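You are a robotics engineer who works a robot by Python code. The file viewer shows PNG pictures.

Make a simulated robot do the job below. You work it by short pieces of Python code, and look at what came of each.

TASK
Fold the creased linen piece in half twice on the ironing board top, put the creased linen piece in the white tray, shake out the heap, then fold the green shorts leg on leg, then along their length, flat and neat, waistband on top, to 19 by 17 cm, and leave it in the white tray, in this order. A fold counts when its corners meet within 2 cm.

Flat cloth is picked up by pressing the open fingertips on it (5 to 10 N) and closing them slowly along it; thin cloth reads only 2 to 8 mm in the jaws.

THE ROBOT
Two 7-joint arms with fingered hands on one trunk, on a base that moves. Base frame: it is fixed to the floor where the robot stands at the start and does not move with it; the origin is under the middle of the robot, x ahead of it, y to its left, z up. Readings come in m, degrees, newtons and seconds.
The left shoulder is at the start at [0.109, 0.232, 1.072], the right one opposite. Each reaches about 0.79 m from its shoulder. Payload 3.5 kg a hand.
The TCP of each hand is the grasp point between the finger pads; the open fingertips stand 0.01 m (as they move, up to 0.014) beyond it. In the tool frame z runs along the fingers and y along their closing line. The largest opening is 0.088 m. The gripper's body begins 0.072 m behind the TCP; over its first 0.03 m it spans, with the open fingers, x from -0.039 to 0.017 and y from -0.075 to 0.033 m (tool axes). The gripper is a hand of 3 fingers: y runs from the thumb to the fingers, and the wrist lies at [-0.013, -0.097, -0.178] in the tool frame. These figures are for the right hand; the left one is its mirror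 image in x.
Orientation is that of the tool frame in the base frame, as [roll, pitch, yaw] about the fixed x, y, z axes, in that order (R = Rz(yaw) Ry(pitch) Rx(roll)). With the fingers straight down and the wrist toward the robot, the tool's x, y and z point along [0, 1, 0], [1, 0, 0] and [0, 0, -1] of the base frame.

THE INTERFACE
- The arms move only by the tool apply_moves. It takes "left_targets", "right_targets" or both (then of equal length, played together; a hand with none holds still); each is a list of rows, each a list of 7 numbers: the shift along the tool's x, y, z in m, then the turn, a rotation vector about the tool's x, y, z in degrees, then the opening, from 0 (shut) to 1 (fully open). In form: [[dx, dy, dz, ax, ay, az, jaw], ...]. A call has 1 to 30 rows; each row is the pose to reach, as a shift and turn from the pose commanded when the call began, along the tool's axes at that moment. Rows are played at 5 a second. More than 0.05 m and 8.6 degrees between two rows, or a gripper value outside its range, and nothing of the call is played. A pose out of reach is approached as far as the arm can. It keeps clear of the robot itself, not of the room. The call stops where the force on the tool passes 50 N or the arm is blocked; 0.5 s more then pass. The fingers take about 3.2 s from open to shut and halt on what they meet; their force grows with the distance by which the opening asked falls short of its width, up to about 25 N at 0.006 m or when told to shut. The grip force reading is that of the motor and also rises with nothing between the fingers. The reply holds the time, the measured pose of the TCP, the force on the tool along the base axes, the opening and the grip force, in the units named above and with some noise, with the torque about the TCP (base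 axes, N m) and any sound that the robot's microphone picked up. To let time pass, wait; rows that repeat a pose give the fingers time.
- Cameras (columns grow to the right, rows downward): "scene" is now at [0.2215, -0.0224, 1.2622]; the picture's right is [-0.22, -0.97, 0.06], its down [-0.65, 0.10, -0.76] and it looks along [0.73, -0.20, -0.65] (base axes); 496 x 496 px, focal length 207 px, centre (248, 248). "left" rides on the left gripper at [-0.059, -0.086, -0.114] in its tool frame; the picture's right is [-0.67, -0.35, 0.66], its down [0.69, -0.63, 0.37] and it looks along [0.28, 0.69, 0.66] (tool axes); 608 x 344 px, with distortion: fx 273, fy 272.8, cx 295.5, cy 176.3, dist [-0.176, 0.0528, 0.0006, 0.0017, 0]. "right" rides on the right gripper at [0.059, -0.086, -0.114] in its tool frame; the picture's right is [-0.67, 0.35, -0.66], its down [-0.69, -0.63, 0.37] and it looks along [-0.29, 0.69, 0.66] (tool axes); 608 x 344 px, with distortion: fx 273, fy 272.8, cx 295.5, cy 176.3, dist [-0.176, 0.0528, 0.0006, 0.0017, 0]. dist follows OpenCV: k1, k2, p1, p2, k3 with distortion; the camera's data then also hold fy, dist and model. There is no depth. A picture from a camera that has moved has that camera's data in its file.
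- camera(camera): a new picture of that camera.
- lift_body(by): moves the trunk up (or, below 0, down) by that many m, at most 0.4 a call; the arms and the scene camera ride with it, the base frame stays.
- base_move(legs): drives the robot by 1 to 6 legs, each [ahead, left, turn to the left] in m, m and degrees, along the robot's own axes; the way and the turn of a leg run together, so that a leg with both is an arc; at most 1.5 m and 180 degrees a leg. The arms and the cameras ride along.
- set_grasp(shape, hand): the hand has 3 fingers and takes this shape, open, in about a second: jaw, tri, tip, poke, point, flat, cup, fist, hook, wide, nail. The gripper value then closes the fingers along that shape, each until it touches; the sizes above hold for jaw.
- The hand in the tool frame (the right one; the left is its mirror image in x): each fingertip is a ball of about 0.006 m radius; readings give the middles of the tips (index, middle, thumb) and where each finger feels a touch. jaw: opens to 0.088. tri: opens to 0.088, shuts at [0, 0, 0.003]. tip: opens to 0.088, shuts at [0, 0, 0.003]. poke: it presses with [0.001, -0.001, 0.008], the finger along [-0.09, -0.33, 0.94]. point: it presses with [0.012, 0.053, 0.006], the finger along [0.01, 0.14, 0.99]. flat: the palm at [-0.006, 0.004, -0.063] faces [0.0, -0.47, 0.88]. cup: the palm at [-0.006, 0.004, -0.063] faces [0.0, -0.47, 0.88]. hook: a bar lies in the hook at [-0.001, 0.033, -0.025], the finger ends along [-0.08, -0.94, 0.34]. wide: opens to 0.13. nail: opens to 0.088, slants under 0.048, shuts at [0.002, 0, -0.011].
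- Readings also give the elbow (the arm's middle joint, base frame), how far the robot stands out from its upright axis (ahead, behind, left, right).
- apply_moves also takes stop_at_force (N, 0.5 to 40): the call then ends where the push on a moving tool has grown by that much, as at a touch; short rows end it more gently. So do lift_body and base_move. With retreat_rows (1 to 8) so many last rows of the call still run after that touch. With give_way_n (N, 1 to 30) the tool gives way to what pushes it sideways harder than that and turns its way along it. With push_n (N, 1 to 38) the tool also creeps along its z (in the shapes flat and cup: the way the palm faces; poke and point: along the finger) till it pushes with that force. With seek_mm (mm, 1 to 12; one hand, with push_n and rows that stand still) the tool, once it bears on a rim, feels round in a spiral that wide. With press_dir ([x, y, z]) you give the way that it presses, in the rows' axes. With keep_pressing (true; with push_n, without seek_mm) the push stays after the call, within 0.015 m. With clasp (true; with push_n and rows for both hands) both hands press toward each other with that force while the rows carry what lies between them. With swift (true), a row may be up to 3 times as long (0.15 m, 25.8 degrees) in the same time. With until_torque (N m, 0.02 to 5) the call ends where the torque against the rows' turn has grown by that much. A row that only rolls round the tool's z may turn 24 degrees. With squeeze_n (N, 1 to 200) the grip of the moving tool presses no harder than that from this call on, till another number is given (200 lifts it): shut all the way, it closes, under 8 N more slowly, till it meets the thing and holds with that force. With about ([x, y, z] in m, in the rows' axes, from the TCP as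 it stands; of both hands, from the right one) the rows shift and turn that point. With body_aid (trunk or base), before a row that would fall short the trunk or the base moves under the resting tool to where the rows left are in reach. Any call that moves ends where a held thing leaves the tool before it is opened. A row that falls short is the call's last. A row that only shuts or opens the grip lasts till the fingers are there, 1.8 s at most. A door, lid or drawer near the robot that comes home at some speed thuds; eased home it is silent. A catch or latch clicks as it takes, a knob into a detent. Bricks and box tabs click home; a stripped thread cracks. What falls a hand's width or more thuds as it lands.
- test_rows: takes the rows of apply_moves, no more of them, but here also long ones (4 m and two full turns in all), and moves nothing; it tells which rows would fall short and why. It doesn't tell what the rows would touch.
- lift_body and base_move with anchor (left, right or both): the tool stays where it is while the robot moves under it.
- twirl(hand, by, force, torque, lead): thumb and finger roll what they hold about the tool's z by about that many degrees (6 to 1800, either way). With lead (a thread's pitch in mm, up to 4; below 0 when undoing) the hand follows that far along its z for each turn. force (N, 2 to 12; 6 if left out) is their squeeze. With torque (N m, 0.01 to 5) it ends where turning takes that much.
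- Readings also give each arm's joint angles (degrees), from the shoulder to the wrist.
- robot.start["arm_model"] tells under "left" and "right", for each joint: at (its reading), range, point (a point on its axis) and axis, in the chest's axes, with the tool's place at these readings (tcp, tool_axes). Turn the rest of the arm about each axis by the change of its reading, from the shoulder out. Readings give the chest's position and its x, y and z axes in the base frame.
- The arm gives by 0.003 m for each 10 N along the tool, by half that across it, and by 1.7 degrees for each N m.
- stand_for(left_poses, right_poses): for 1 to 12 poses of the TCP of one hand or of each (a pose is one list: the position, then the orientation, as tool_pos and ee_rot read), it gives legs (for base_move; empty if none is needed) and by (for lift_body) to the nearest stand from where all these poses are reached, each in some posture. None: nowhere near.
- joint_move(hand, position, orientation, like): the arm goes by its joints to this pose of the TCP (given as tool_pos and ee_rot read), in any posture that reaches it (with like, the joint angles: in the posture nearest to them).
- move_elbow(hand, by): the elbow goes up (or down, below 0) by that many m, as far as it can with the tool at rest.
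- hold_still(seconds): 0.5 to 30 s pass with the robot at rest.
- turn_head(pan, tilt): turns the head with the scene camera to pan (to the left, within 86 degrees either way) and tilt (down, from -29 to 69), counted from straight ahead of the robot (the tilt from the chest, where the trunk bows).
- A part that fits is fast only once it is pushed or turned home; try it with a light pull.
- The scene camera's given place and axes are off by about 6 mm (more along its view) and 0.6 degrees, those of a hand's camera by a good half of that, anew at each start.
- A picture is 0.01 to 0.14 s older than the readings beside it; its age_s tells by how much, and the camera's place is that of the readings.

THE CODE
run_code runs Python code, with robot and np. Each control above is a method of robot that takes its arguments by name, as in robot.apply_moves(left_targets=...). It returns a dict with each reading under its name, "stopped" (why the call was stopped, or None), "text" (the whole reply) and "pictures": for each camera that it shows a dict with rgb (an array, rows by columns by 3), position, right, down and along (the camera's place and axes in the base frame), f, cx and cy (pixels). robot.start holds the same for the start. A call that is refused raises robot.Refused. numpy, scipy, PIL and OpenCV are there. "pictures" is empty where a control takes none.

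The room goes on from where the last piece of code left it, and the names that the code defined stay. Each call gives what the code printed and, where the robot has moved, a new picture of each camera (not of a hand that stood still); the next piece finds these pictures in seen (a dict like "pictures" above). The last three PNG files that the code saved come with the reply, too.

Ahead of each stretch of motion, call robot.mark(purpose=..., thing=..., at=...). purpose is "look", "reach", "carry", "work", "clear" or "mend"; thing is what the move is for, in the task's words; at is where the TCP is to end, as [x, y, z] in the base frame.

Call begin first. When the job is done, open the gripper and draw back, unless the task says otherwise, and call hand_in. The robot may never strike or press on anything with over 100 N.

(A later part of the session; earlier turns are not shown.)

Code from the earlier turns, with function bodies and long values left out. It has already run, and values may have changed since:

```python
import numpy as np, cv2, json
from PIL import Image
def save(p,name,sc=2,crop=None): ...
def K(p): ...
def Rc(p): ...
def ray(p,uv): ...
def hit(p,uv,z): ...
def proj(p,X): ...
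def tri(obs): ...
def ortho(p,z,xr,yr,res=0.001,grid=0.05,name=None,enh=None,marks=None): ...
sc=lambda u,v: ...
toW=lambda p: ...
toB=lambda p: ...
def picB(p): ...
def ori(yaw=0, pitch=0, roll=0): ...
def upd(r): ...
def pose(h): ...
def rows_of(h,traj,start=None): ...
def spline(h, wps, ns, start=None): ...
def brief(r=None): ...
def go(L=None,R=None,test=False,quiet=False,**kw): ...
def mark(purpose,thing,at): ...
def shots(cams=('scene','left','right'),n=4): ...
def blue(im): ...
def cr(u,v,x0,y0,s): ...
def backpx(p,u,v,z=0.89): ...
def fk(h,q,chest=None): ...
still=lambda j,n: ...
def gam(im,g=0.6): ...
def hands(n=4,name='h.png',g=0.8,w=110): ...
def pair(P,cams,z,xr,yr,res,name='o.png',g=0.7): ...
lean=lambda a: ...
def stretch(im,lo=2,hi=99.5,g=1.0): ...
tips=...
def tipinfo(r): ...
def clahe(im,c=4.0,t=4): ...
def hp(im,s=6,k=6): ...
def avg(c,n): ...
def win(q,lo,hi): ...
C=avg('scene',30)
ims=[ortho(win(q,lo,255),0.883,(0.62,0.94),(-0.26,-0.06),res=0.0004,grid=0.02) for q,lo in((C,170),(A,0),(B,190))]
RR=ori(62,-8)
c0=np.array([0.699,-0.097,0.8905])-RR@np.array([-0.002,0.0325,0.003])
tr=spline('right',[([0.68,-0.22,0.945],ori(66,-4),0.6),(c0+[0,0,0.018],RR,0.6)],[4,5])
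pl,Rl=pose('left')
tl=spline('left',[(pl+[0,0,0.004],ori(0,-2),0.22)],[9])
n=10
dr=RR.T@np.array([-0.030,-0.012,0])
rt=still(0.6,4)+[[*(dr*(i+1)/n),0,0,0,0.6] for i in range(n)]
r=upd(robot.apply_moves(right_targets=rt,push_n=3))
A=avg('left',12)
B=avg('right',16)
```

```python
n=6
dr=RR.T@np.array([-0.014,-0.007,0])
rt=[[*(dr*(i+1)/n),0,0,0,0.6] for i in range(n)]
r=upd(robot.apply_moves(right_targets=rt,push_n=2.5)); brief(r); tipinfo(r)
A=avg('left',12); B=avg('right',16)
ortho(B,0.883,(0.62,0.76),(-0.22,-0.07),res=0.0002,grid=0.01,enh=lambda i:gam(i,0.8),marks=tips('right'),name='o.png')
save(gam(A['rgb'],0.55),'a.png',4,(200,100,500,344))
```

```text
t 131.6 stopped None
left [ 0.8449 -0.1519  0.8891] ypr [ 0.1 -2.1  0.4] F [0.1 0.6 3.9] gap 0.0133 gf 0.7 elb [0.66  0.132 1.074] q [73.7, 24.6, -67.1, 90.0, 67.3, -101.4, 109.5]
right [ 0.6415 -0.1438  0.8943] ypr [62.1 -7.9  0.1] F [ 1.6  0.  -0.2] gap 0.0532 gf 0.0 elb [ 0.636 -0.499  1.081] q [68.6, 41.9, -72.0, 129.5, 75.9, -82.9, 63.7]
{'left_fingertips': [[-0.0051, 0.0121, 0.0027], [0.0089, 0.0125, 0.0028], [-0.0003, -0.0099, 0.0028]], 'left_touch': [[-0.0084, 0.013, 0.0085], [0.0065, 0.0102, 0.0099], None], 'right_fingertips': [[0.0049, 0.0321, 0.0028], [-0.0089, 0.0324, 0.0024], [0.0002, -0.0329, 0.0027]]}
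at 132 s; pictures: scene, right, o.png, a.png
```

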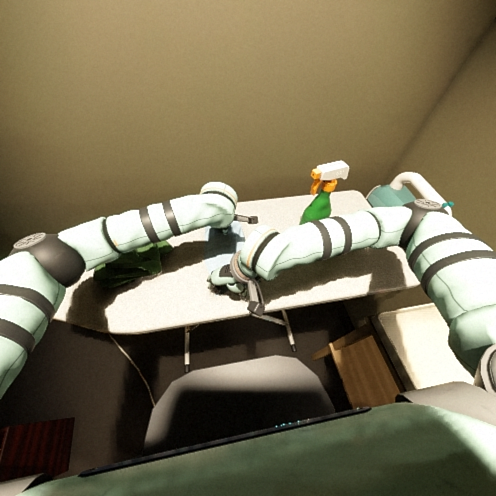

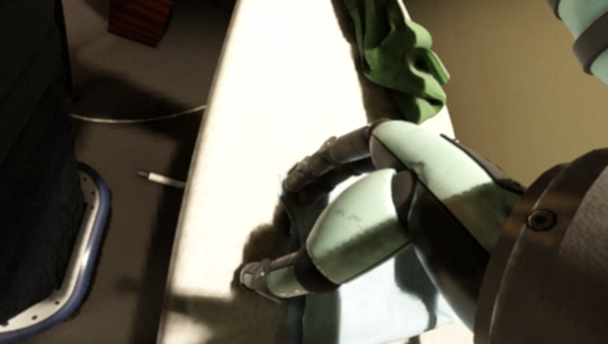

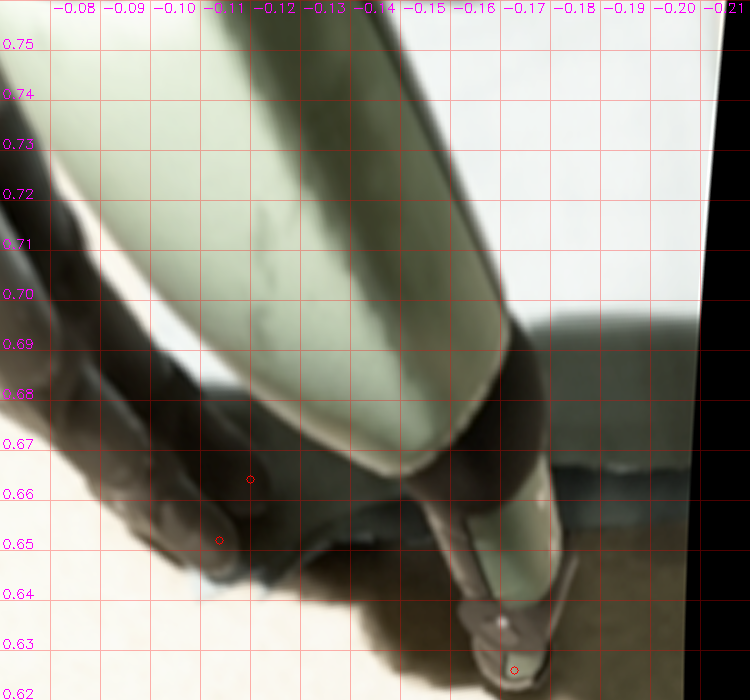

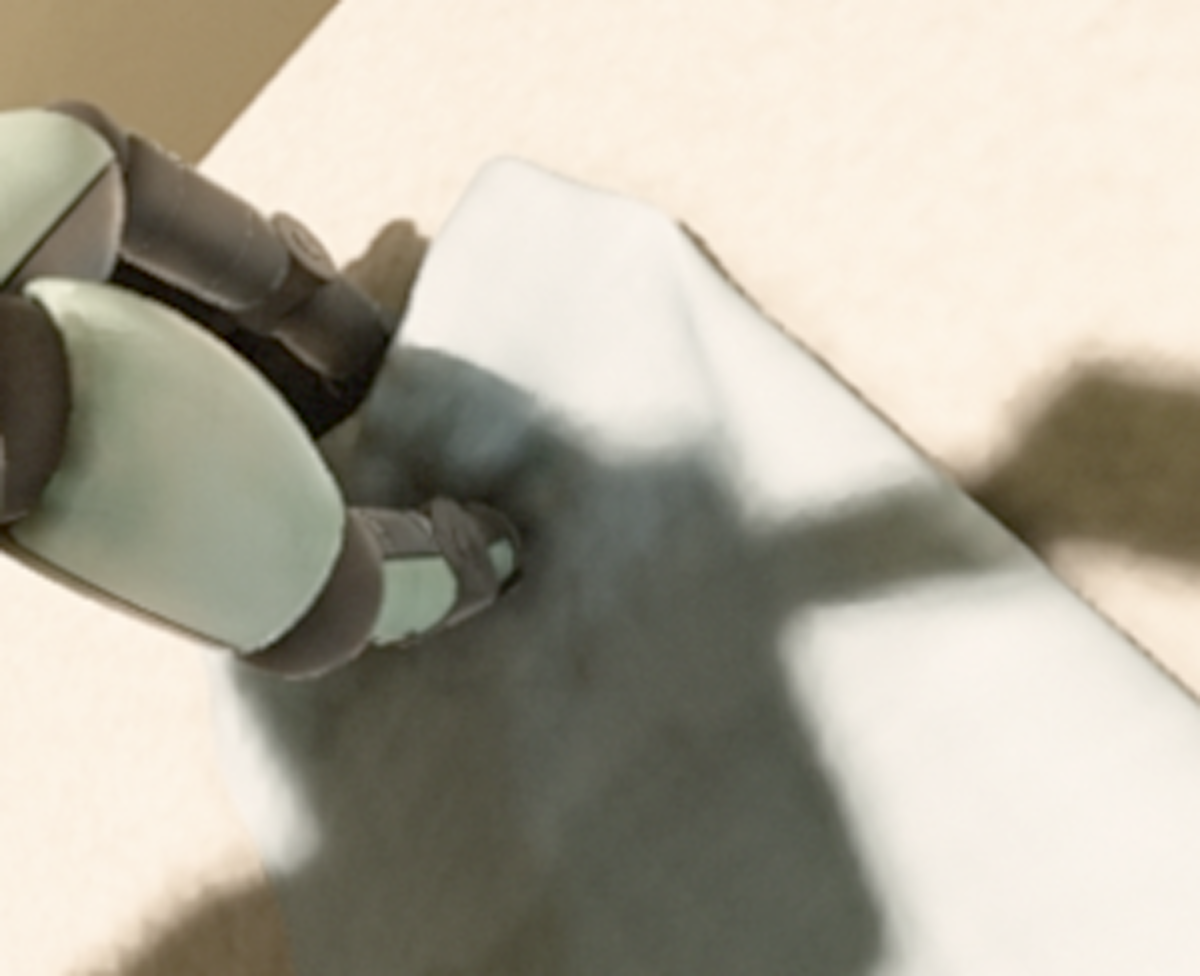

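```python
dr=RR.T@np.array([-0.001,-0.006,0])
r=upd(robot.apply_moves(right_targets=[[*(dr*(i+1)/3),0,0,0,0.6] for i in range(3)],push_n=2.5))
mark('clear','creased linen piece',[0.675,-0.345,0.94])
pr,Rr=pose('right'); pl,Rl=pose('left')
tr=spline('right',[(pr+[0,0,0.022],Rr,0.6),([0.66,-0.25,0.945],ori(66,-3),0.6),([0.675,-0.345,0.94],ori(60,0),0.6)],[2,4,4])
tl=[(pl,ori(0,-1),0.0)]*10
r=go(L=tl,R=tr); tipinfo(r)
mark('work','creased linen piece',[0.795,-0.157,0.945])
tl=spline('left',[([0.842,-0.152,0.912],ori(0,0),0),([0.795,-0.158,0.945],ori(1,12),0)],[3,5])
r=go(L=tl); tipinfo(r)
A=avg('left',8); B=avg('right',12); C=avg('scene',12)
save(gam(B['rgb'],0.8),'b.png',4,(200,0,520,220))
save(gam(C['rgb'],0.8),'c.png',10,(185,195,285,300))
```

```text
t 135.2 stopped None
left [ 0.8451 -0.1525  0.8886] ypr [ 0.1 -1.2 -0.3] F [0.4 0.6 2.2] gap 0.0063 gf 25.2 elb [0.659 0.135 1.073] q [73.2, 25.0, -67.1, 90.8, 65.8, -100.5, 109.8]
right [ 0.6741 -0.346   0.9391] ypr [59.7 -0.1  0. ] F [0.5 1.  1.4] gap 0.0531 gf 0.0 elb [ 0.47  -0.662  1.185] q [49.9, 90.1, -54.3, 136.4, 94.5, -47.2, 13.3]
{'left_fingertips': [[-0.0037, 0.0073, 0.0021], [0.0087, 0.0069, 0.0018], [-0.0013, -0.0043, -0.0003]], 'left_touch': [[-0.0065, 0.0087, 0.0091], None, None], 'right_fingertips': [[0.0049, 0.0321, 0.0028], [-0.0092, 0.0318, 0.0031], [0.0002, -0.0329, 0.0027]]}
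t 137.3 stopped None
left [ 0.7943 -0.1575  0.9444] ypr [ 0.9 12.3  0.2] F [-0.9  0.1 -1.9] gap 0.004 gf 24.7 elb [0.66  0.141 1.08 ] q [74.3, 26.5, -69.3, 110.8, 65.0, -122.7, 132.4]
right [ 0.6742 -0.3462  0.9397] ypr [59.7 -0.1  0. ] F [0.4 1.1 0.7] gap 0.0531 gf 0.2 elb [ 0.47  -0.662  1.185] q [49.9, 90.1, -54.3, 136.4, 94.6, -47.3, 13.3]
{'left_fingertips': [[-0.0077, 0.0091, 0.0027], [0.0085, 0.0043, 0.0012], [-0.0021, -0.0026, -0.0001]], 'right_fingertips': [[0.0049, 0.0321, 0.0028], [-0.0092, 0.0318, 0.0031], [0.0002, -0.0329, 0.0027]]}
at 137 s; pictures: scene, right, left, b.png, c.png
```

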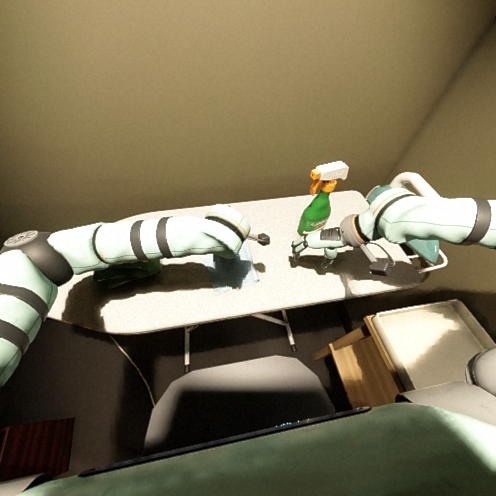

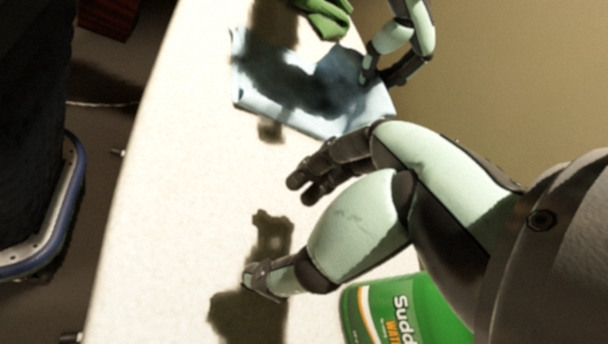

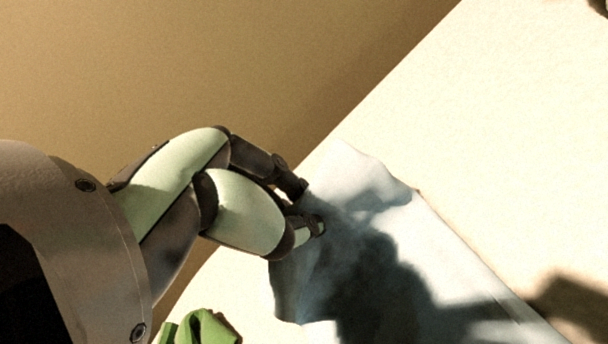

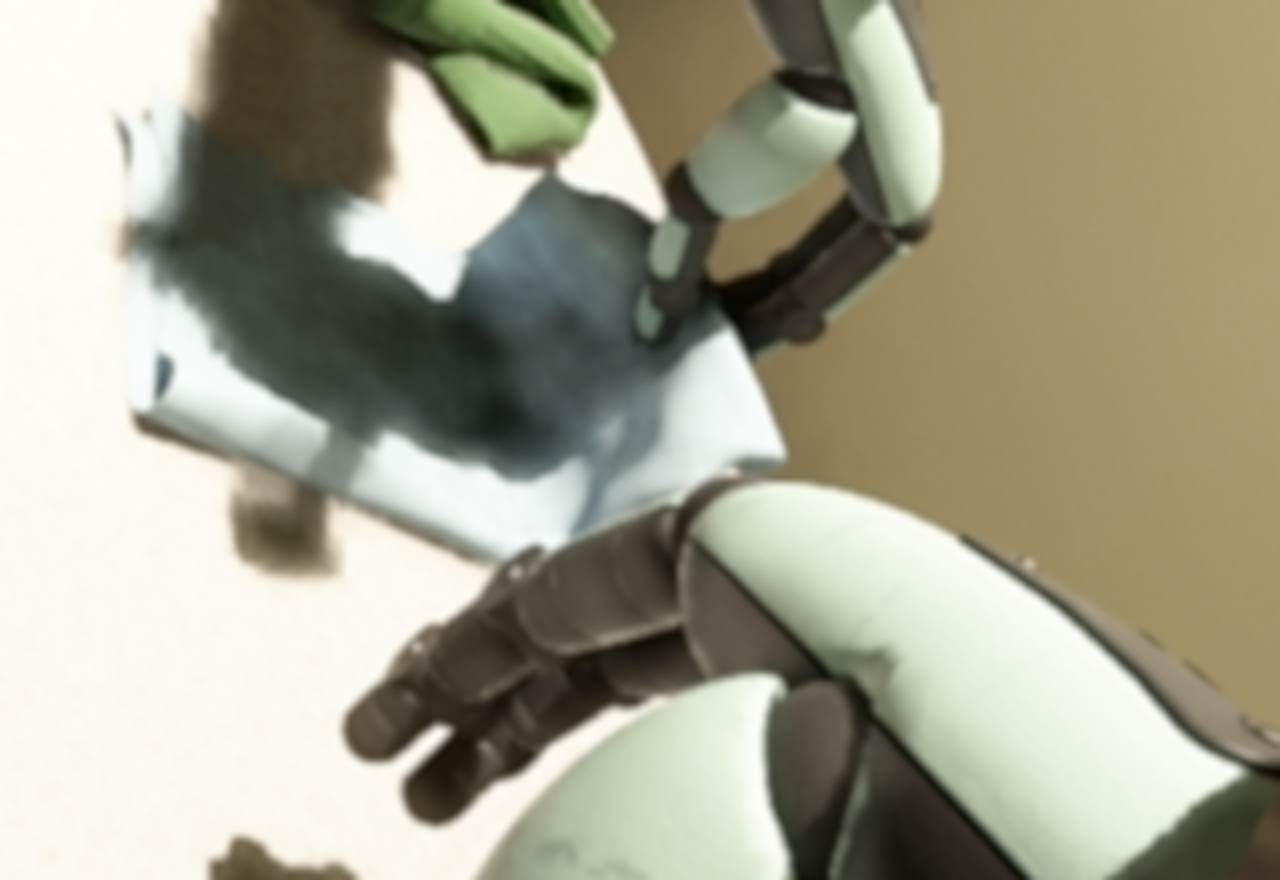

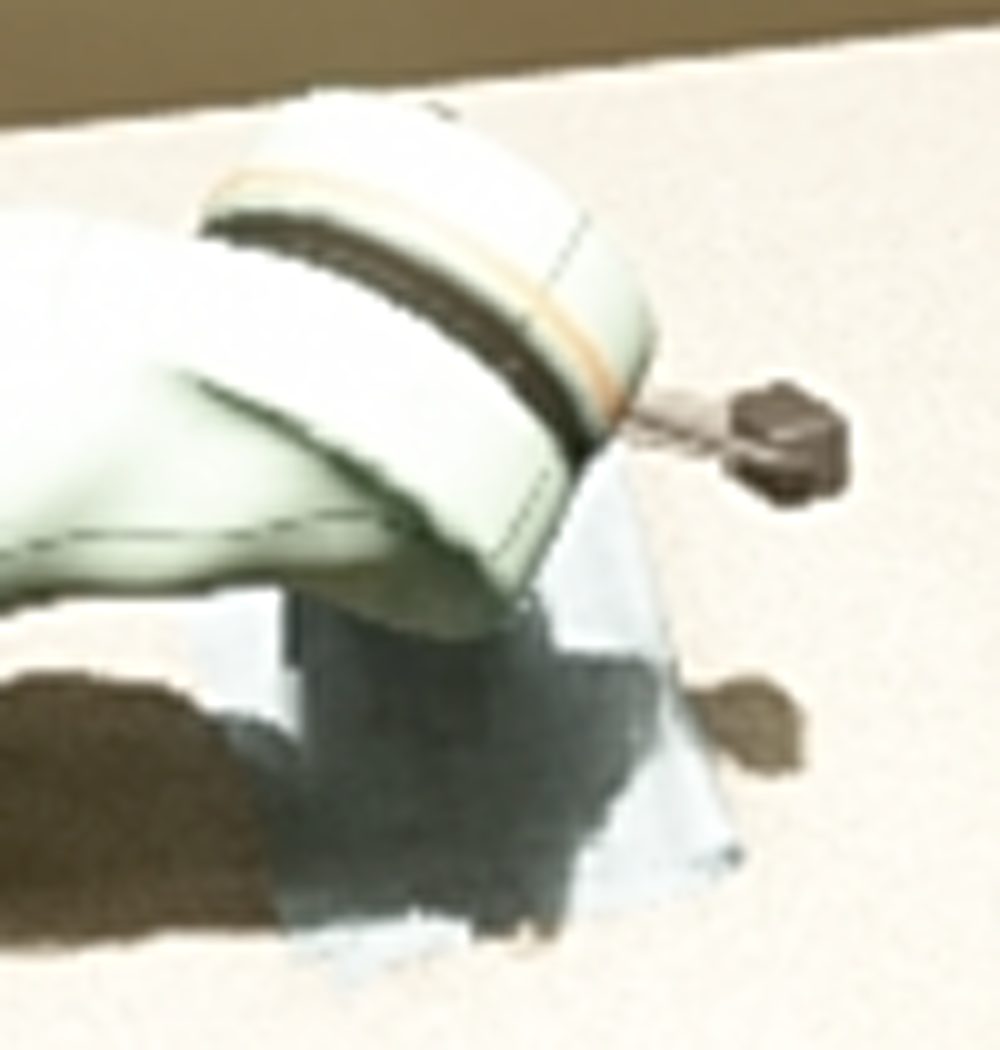

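```python
A=avg('left',24); B=avg('right',24); C=avg('scene',24)
ims=[ortho(q,0.883,(0.61,0.87),(-0.26,-0.06),res=0.00035,grid=0.02,enh=lambda i:gam(i,1.0)) for q in(win(C,60,255),win(B,60,255))]
Image.fromarray(np.hstack(ims)).save('o.png')
save(gam(A['rgb'],0.7),'a.png',5,(240,120,460,344))
save(win(B,150,255),'b.png',12,(215,10,295,125))
```

```text
at 137 s; pictures: o.png, a.png, b.png
```

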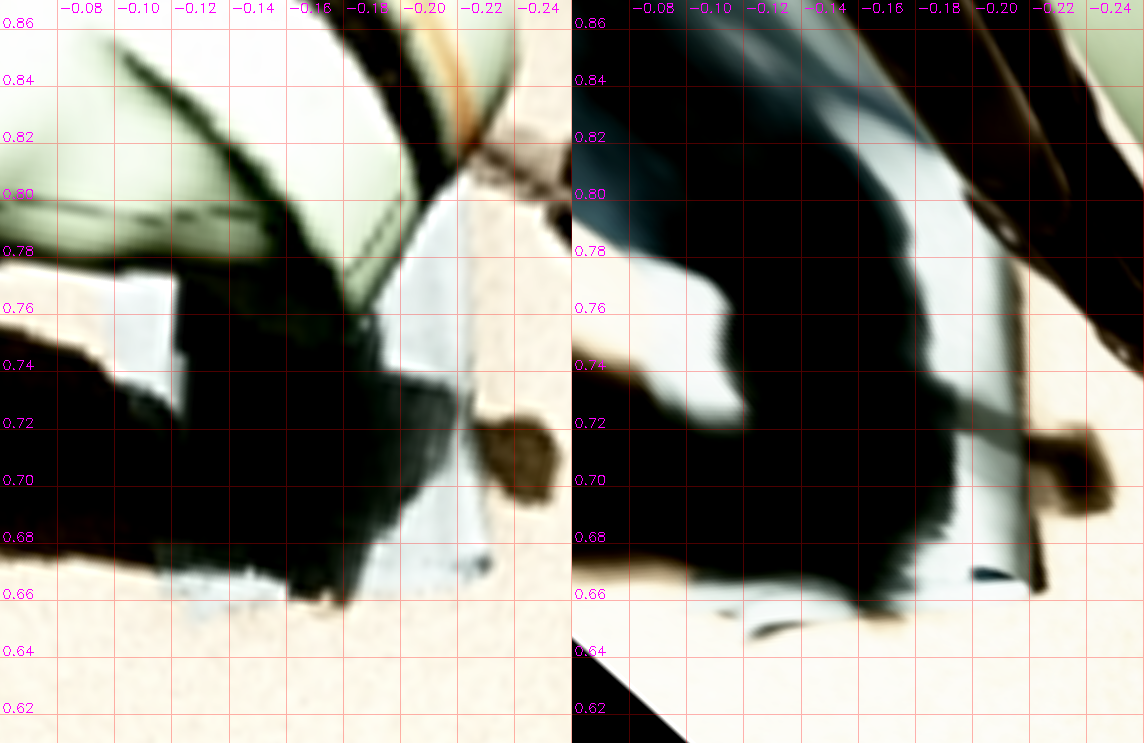

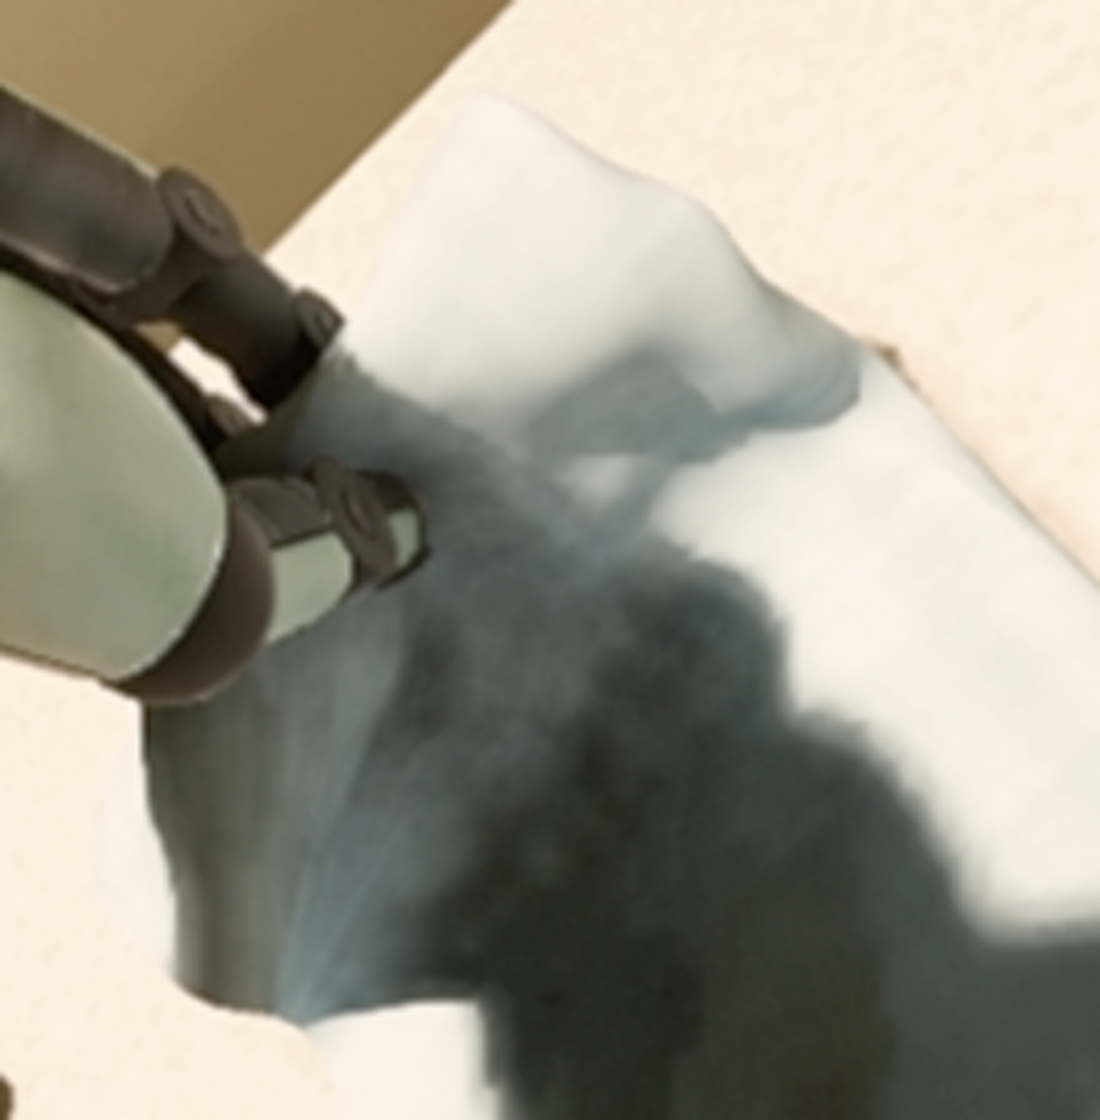

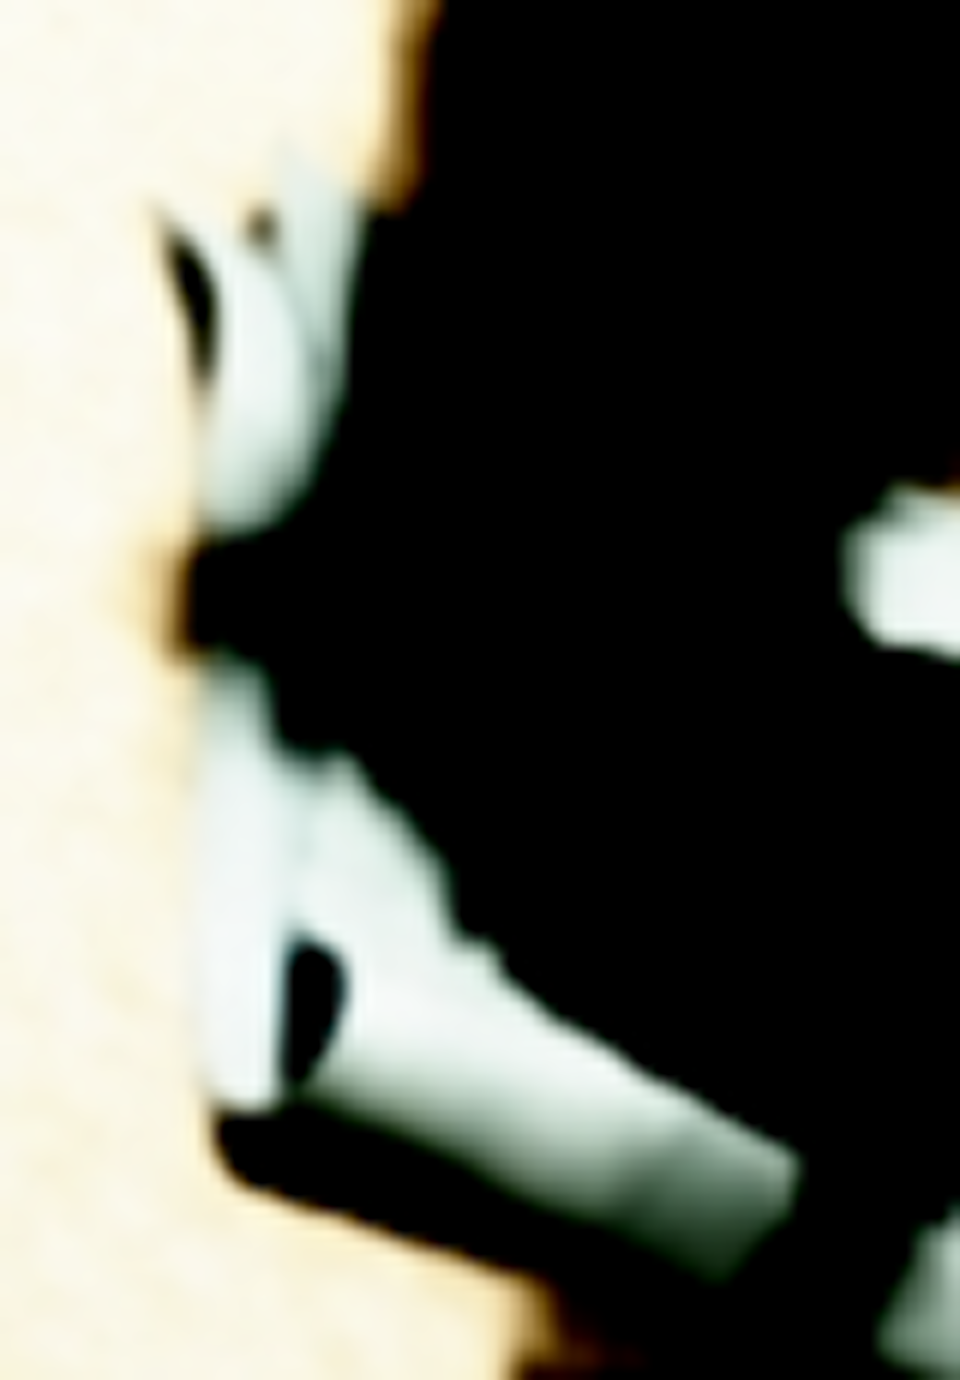

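```python
for pit,yw in((35,13),(25,13),(18,13)):
    tl=spline('left',[([0.745,-0.162,0.938],ori(yw/2,12+(pit-12)/2),0),([0.699,-0.165,0.901],ori(yw,pit),0)],[4,5])
    tl2=tl+[(np.array([0.67,-0.172,0.93]),ori(yw,pit),0)]
    print(pit,yw); r=go(L=tl2,test=True)
```

```text
35 13
every row is in reach
left fingertips at the last pose, as now bent (base frame): [[0.703, -0.013, 0.932], [0.691, -0.001, 0.931], [0.691, -0.013, 0.927]]
25 13
every row is in reach
left fingertips at the last pose, as now bent (base frame): [[0.704, -0.013, 0.931], [0.692, -0.001, 0.93], [0.691, -0.014, 0.927]]
18 13
every row is in reach
left fingertips at the last pose, as now bent (base frame): [[0.704, -0.013, 0.929], [0.692, -0.001, 0.93], [0.691, -0.014, 0.928]]
at 137 s; pictures: scene
```

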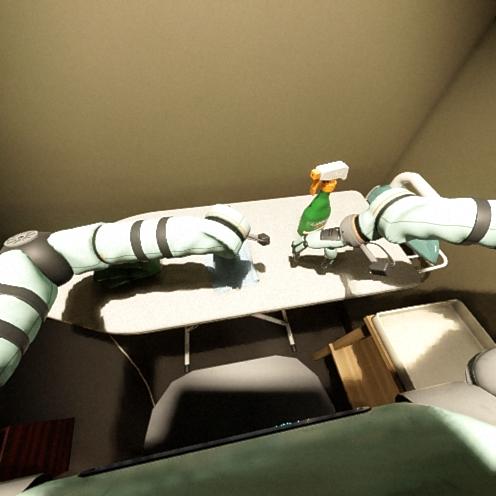

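```python
mark('work','creased linen piece',[0.699,-0.165,0.903])
tl=spline('left',[([0.745,-0.162,0.938],ori(7,23),0),([0.699,-0.165,0.903],ori(13,35),0)],[4,5])
r=go(L=tl); tipinfo(r)
A=avg('left',12); B=avg('right',16); C=avg('scene',12)
save(gam(B['rgb'],0.8),'b.png',6,(190,0,400,170))
save(gam(A['rgb'],0.7),'a.png',3,(150,80,560,344))
```

```text
t 139.7 stopped None
left [ 0.6991 -0.1654  0.9028] ypr [12.9 34.6 -0.2] F [ 1.   0.2 -0.5] gap 0.004 gf 25.0 elb [0.554 0.086 0.929] q [44.8, 7.5, -75.6, 113.6, 34.2, -162.5, 151.9]
right [ 0.674  -0.3461  0.9396] ypr [59.7 -0.1  0. ] F [-0.3 -0.   1.3] gap 0.0531 gf 0.1 elb [ 0.471 -0.662  1.185] q [50.0, 90.0, -54.4, 136.3, 94.6, -47.4, 13.4]
{'left_fingertips': [[-0.0077, 0.0091, 0.0027], [0.0085, 0.0043, 0.0012], [-0.0021, -0.002, 0.0006]], 'right_fingertips': [[0.0049, 0.0321, 0.0028], [-0.0092, 0.0318, 0.0031], [0.0002, -0.0329, 0.0027]]}
at 140 s; pictures: scene, left, b.png, a.png
```

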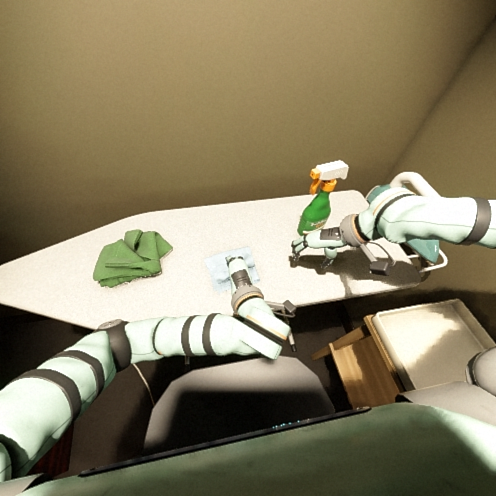

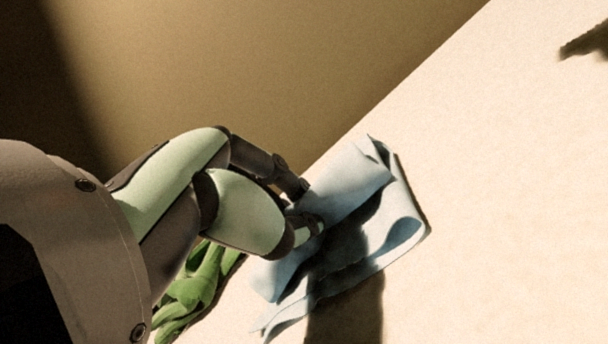

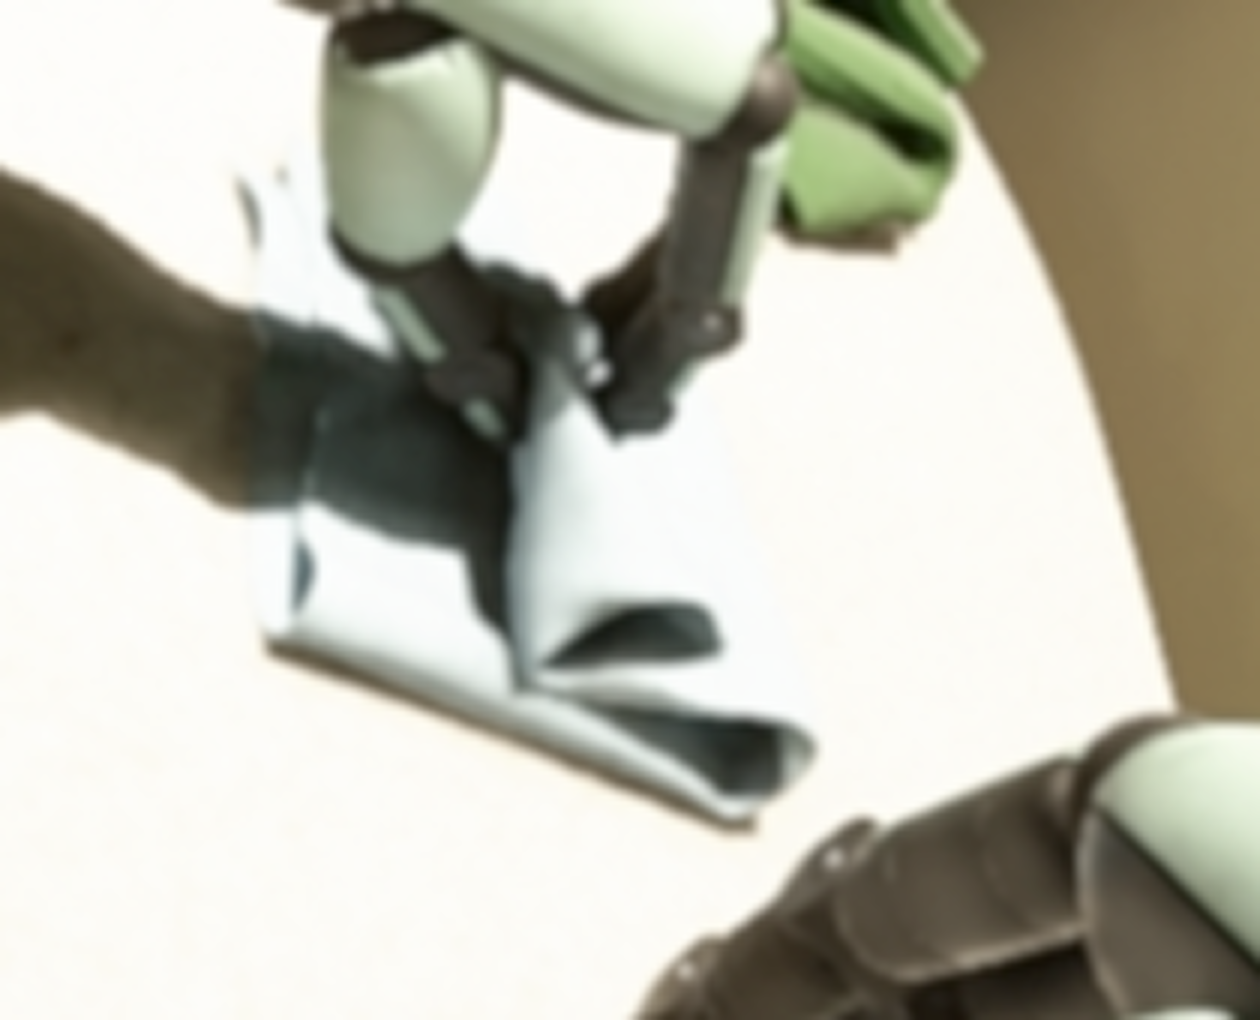

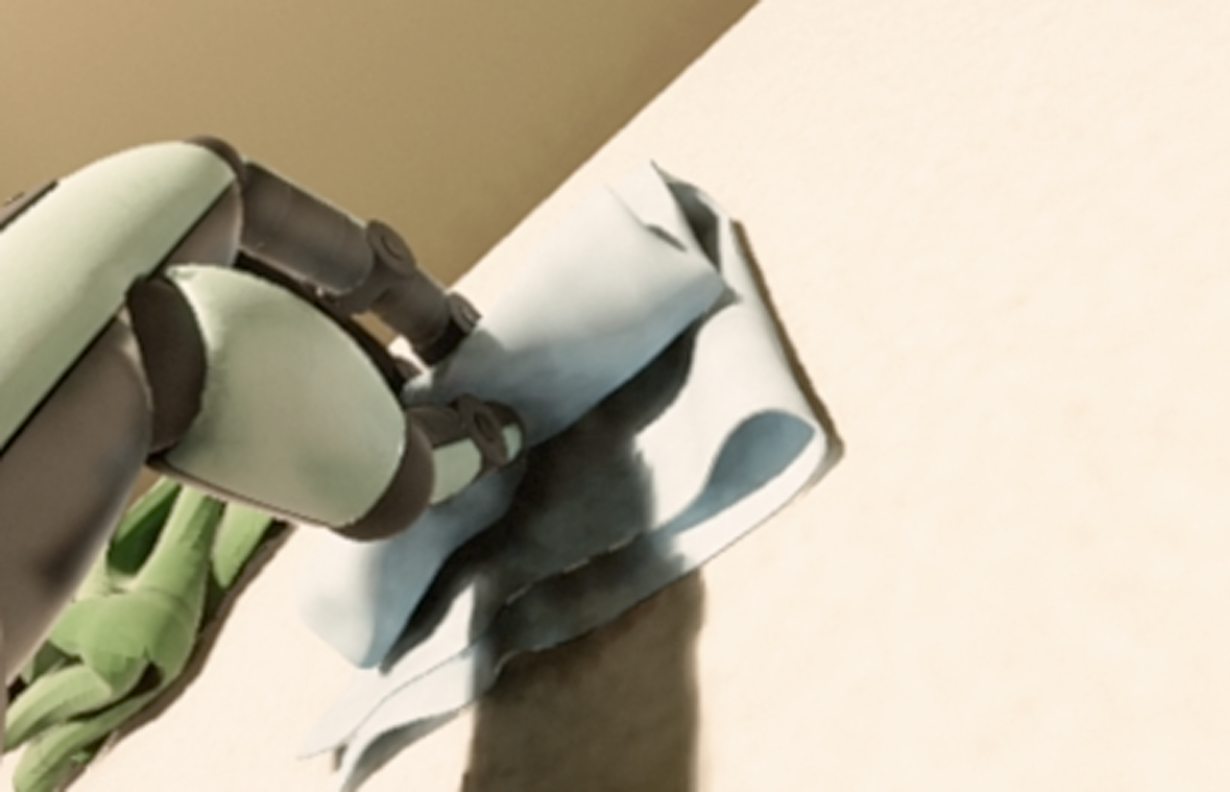

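```python
A=avg('left',16); B=avg('right',16); C=avg('scene',30)
save(gam(C['rgb'],1.6),'c.png',14,(195,235,275,310))
ca=lambda u,v:cr(u,v,150,80,3); cb=lambda u,v:cr(u,v,190,0,6)
print('wing corner R',tri([(A,ca(610,187)),(B,cb(722,650))]))
print('kink R',tri([(A,ca(730,295)),(B,cb(525,680))]))
print('2nd fold R top',tri([(A,ca(655,162)),(B,cb(815,745))]))
print('near fold corner',tri([(A,ca(822,440)),(B,cb(270,630))]))
print('L1 corner',tri([(A,ca(338,792)),(B,cb(238,165))]))
print('L2 corner',tri([(A,ca(298,757)),(B,cb(285,140))]))
ortho(C,0.895,(0.61,0.83),(-0.27,-0.06),res=0.0003,grid=0.02,enh=lambda i:gam(i,1.6),name='o.png');
```

```text
wing corner R (array([ 0.7307, -0.21  ,  0.9125]), [array([1.8, 0.3]), array([ 0.5, -0.9])])
kink R (array([ 0.7048, -0.2179,  0.8922]), [array([-0.3, -0.1]), array([-0.1,  0.1])])
2nd fold R top (array([ 0.7598, -0.2122,  0.9044]), [array([-0.7, -0.1]), array([-0.2,  0.4])])
near fold corner (array([ 0.6624, -0.2259,  0.8877]), [array([3.4, 1.2]), array([ 1., -1.])])
L1 corner (array([ 0.6431, -0.1362,  0.8913]), [array([-4.2,  0. ]), array([-0.3,  1.9])])
L2 corner (array([ 0.6491, -0.1277,  0.8957]), [array([-3. ,  0.3]), array([-0.1,  1.5])])
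at 140 s; pictures: c.png, o.png
```

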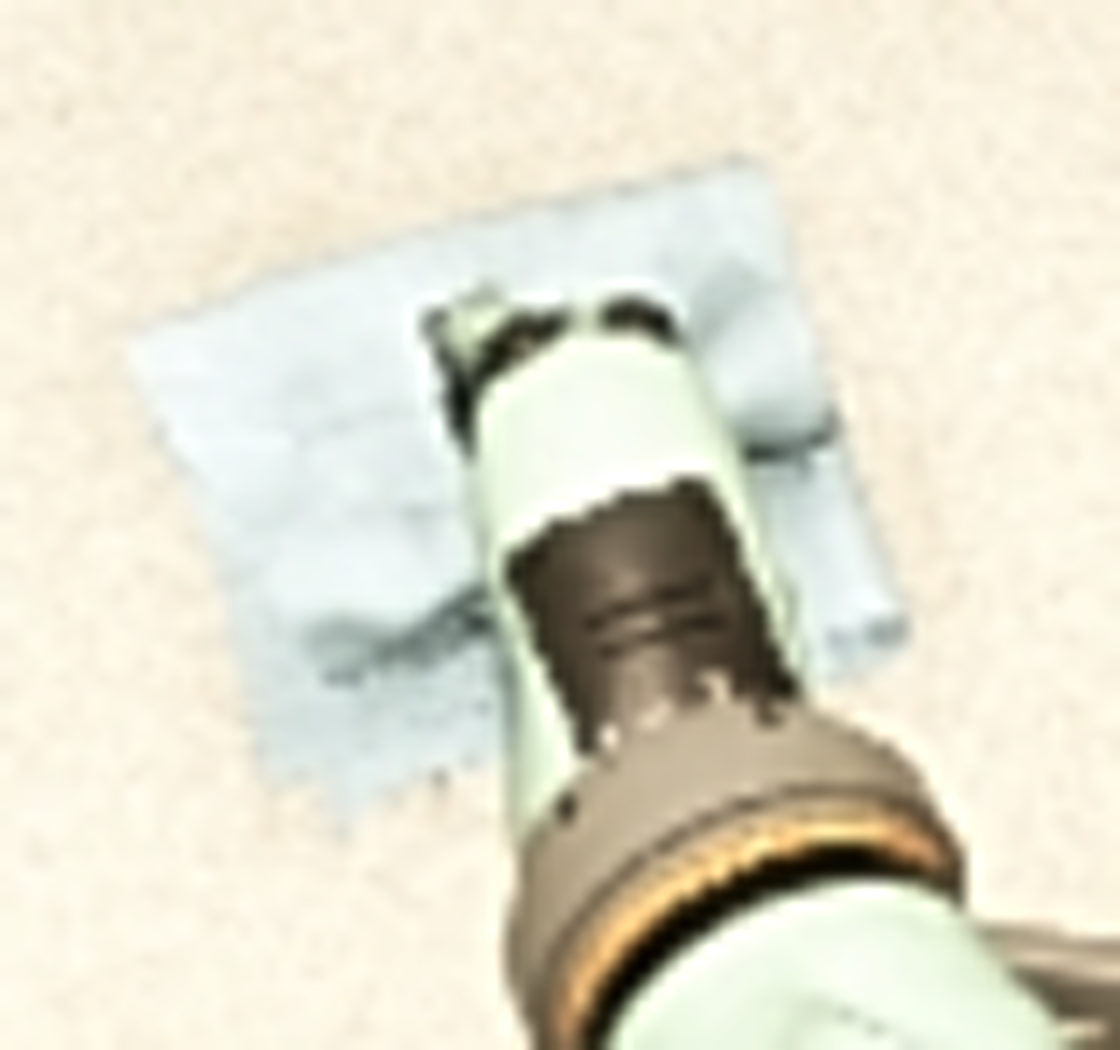

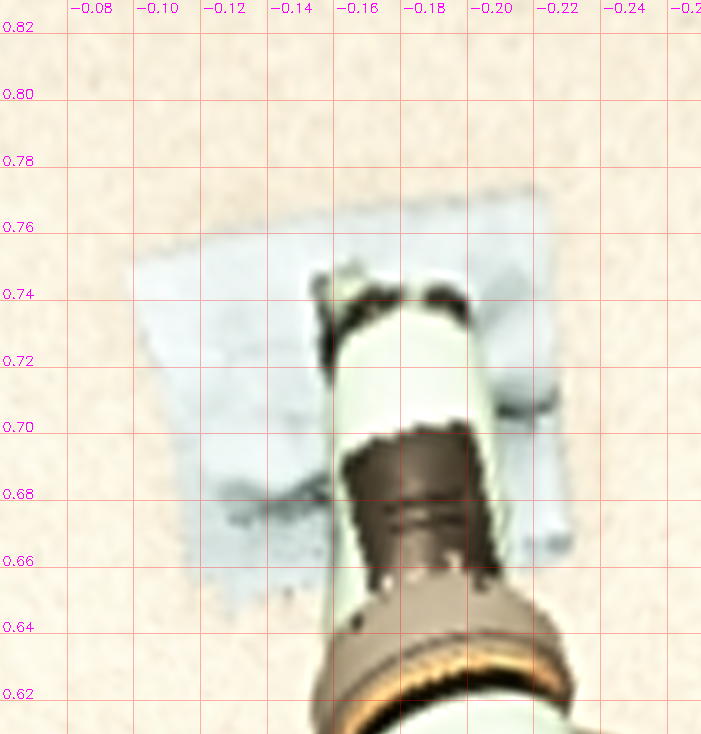

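```python
mark('work','creased linen piece',[0.667,-0.153,0.896])
def tipY(j): return 0.0065+0.043*j
def byfing(f,R,j,h='left'): return (np.array(f)-R@np.array([0.002 if h=='left' else -0.002,tipY(j),0.003]),R,j)
p,R=pose('left'); f0=p+R@np.array([0.002,0.0065,0.002]); print(f0)
tl=[]
N=16
for i in range(1,N+1):
    s=i/N; j=0.92*s; pit=35*(1-s)**1.6+2*s; yw=13-26*s
    f=f0+(np.array([0.711,-0.163,0.895])-f0)*s**1.5
    tl.append(byfing(f,ori(yw,pit),j))
print([round((q[0]+q[1]@[0,-tipY(q[2]),0.003])[2],3) for q in tl])
r=go(L=tl,test=True)
if 'every row' in r['text']:
    r=go(L=tl); tipinfo(r)
    A=avg('left',12); B=avg('right',16); C=avg('scene',12)
    save(gam(B['rgb'],0.8),'b.png',6,(190,0,400,170))
    save(gam(A['rgb'],0.7),'a.png',4,(200,80,500,344))
```

```text
[ 0.70499103 -0.16197923  0.90483772]
[np.float64(0.895), np.float64(0.893), np.float64(0.892), np.float64(0.891), np.float64(0.89), np.float64(0.89), np.float64(0.89), np.float64(0.89), np.float64(0.89), np.float64(0.891), np.float64(0.891), np.float64(0.892), np.float64(0.892), np.float64(0.892), np.float64(0.892), np.float64(0.892)]
every row is in reach
left fingertips at the last pose, as now bent (base frame): [[0.693, -0.002, 0.893], [0.687, 0.014, 0.895], [0.681, 0.003, 0.896]]
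t 143.3 stopped None
left [ 0.6659 -0.1544  0.8963] ypr [-12.9   2.    0.2] F [ 1.7  1.1 -1.1] gap 0.0808 gf 0.1 elb [0.564 0.136 0.938] q [43.9, 16.6, -57.7, 128.2, 61.7, -141.0, 117.6]
right [ 0.6742 -0.3461  0.9396] ypr [59.7 -0.1  0. ] F [-0.3 -0.   1.1] gap 0.0531 gf 0.1 elb [ 0.47  -0.662  1.185] q [50.0, 90.1, -54.3, 136.3, 94.7, -47.3, 13.3]
{'left_fingertips': [[-0.0056, 0.0453, 0.0026], [0.0091, 0.0464, 0.0024], [0.0004, -0.0474, 0.0017]], 'right_fingertips': [[0.0049, 0.0321, 0.0028], [-0.0092, 0.0318, 0.0031], [0.0002, -0.0329, 0.0027]]}
at 143 s; pictures: scene, left, b.png, a.png
```

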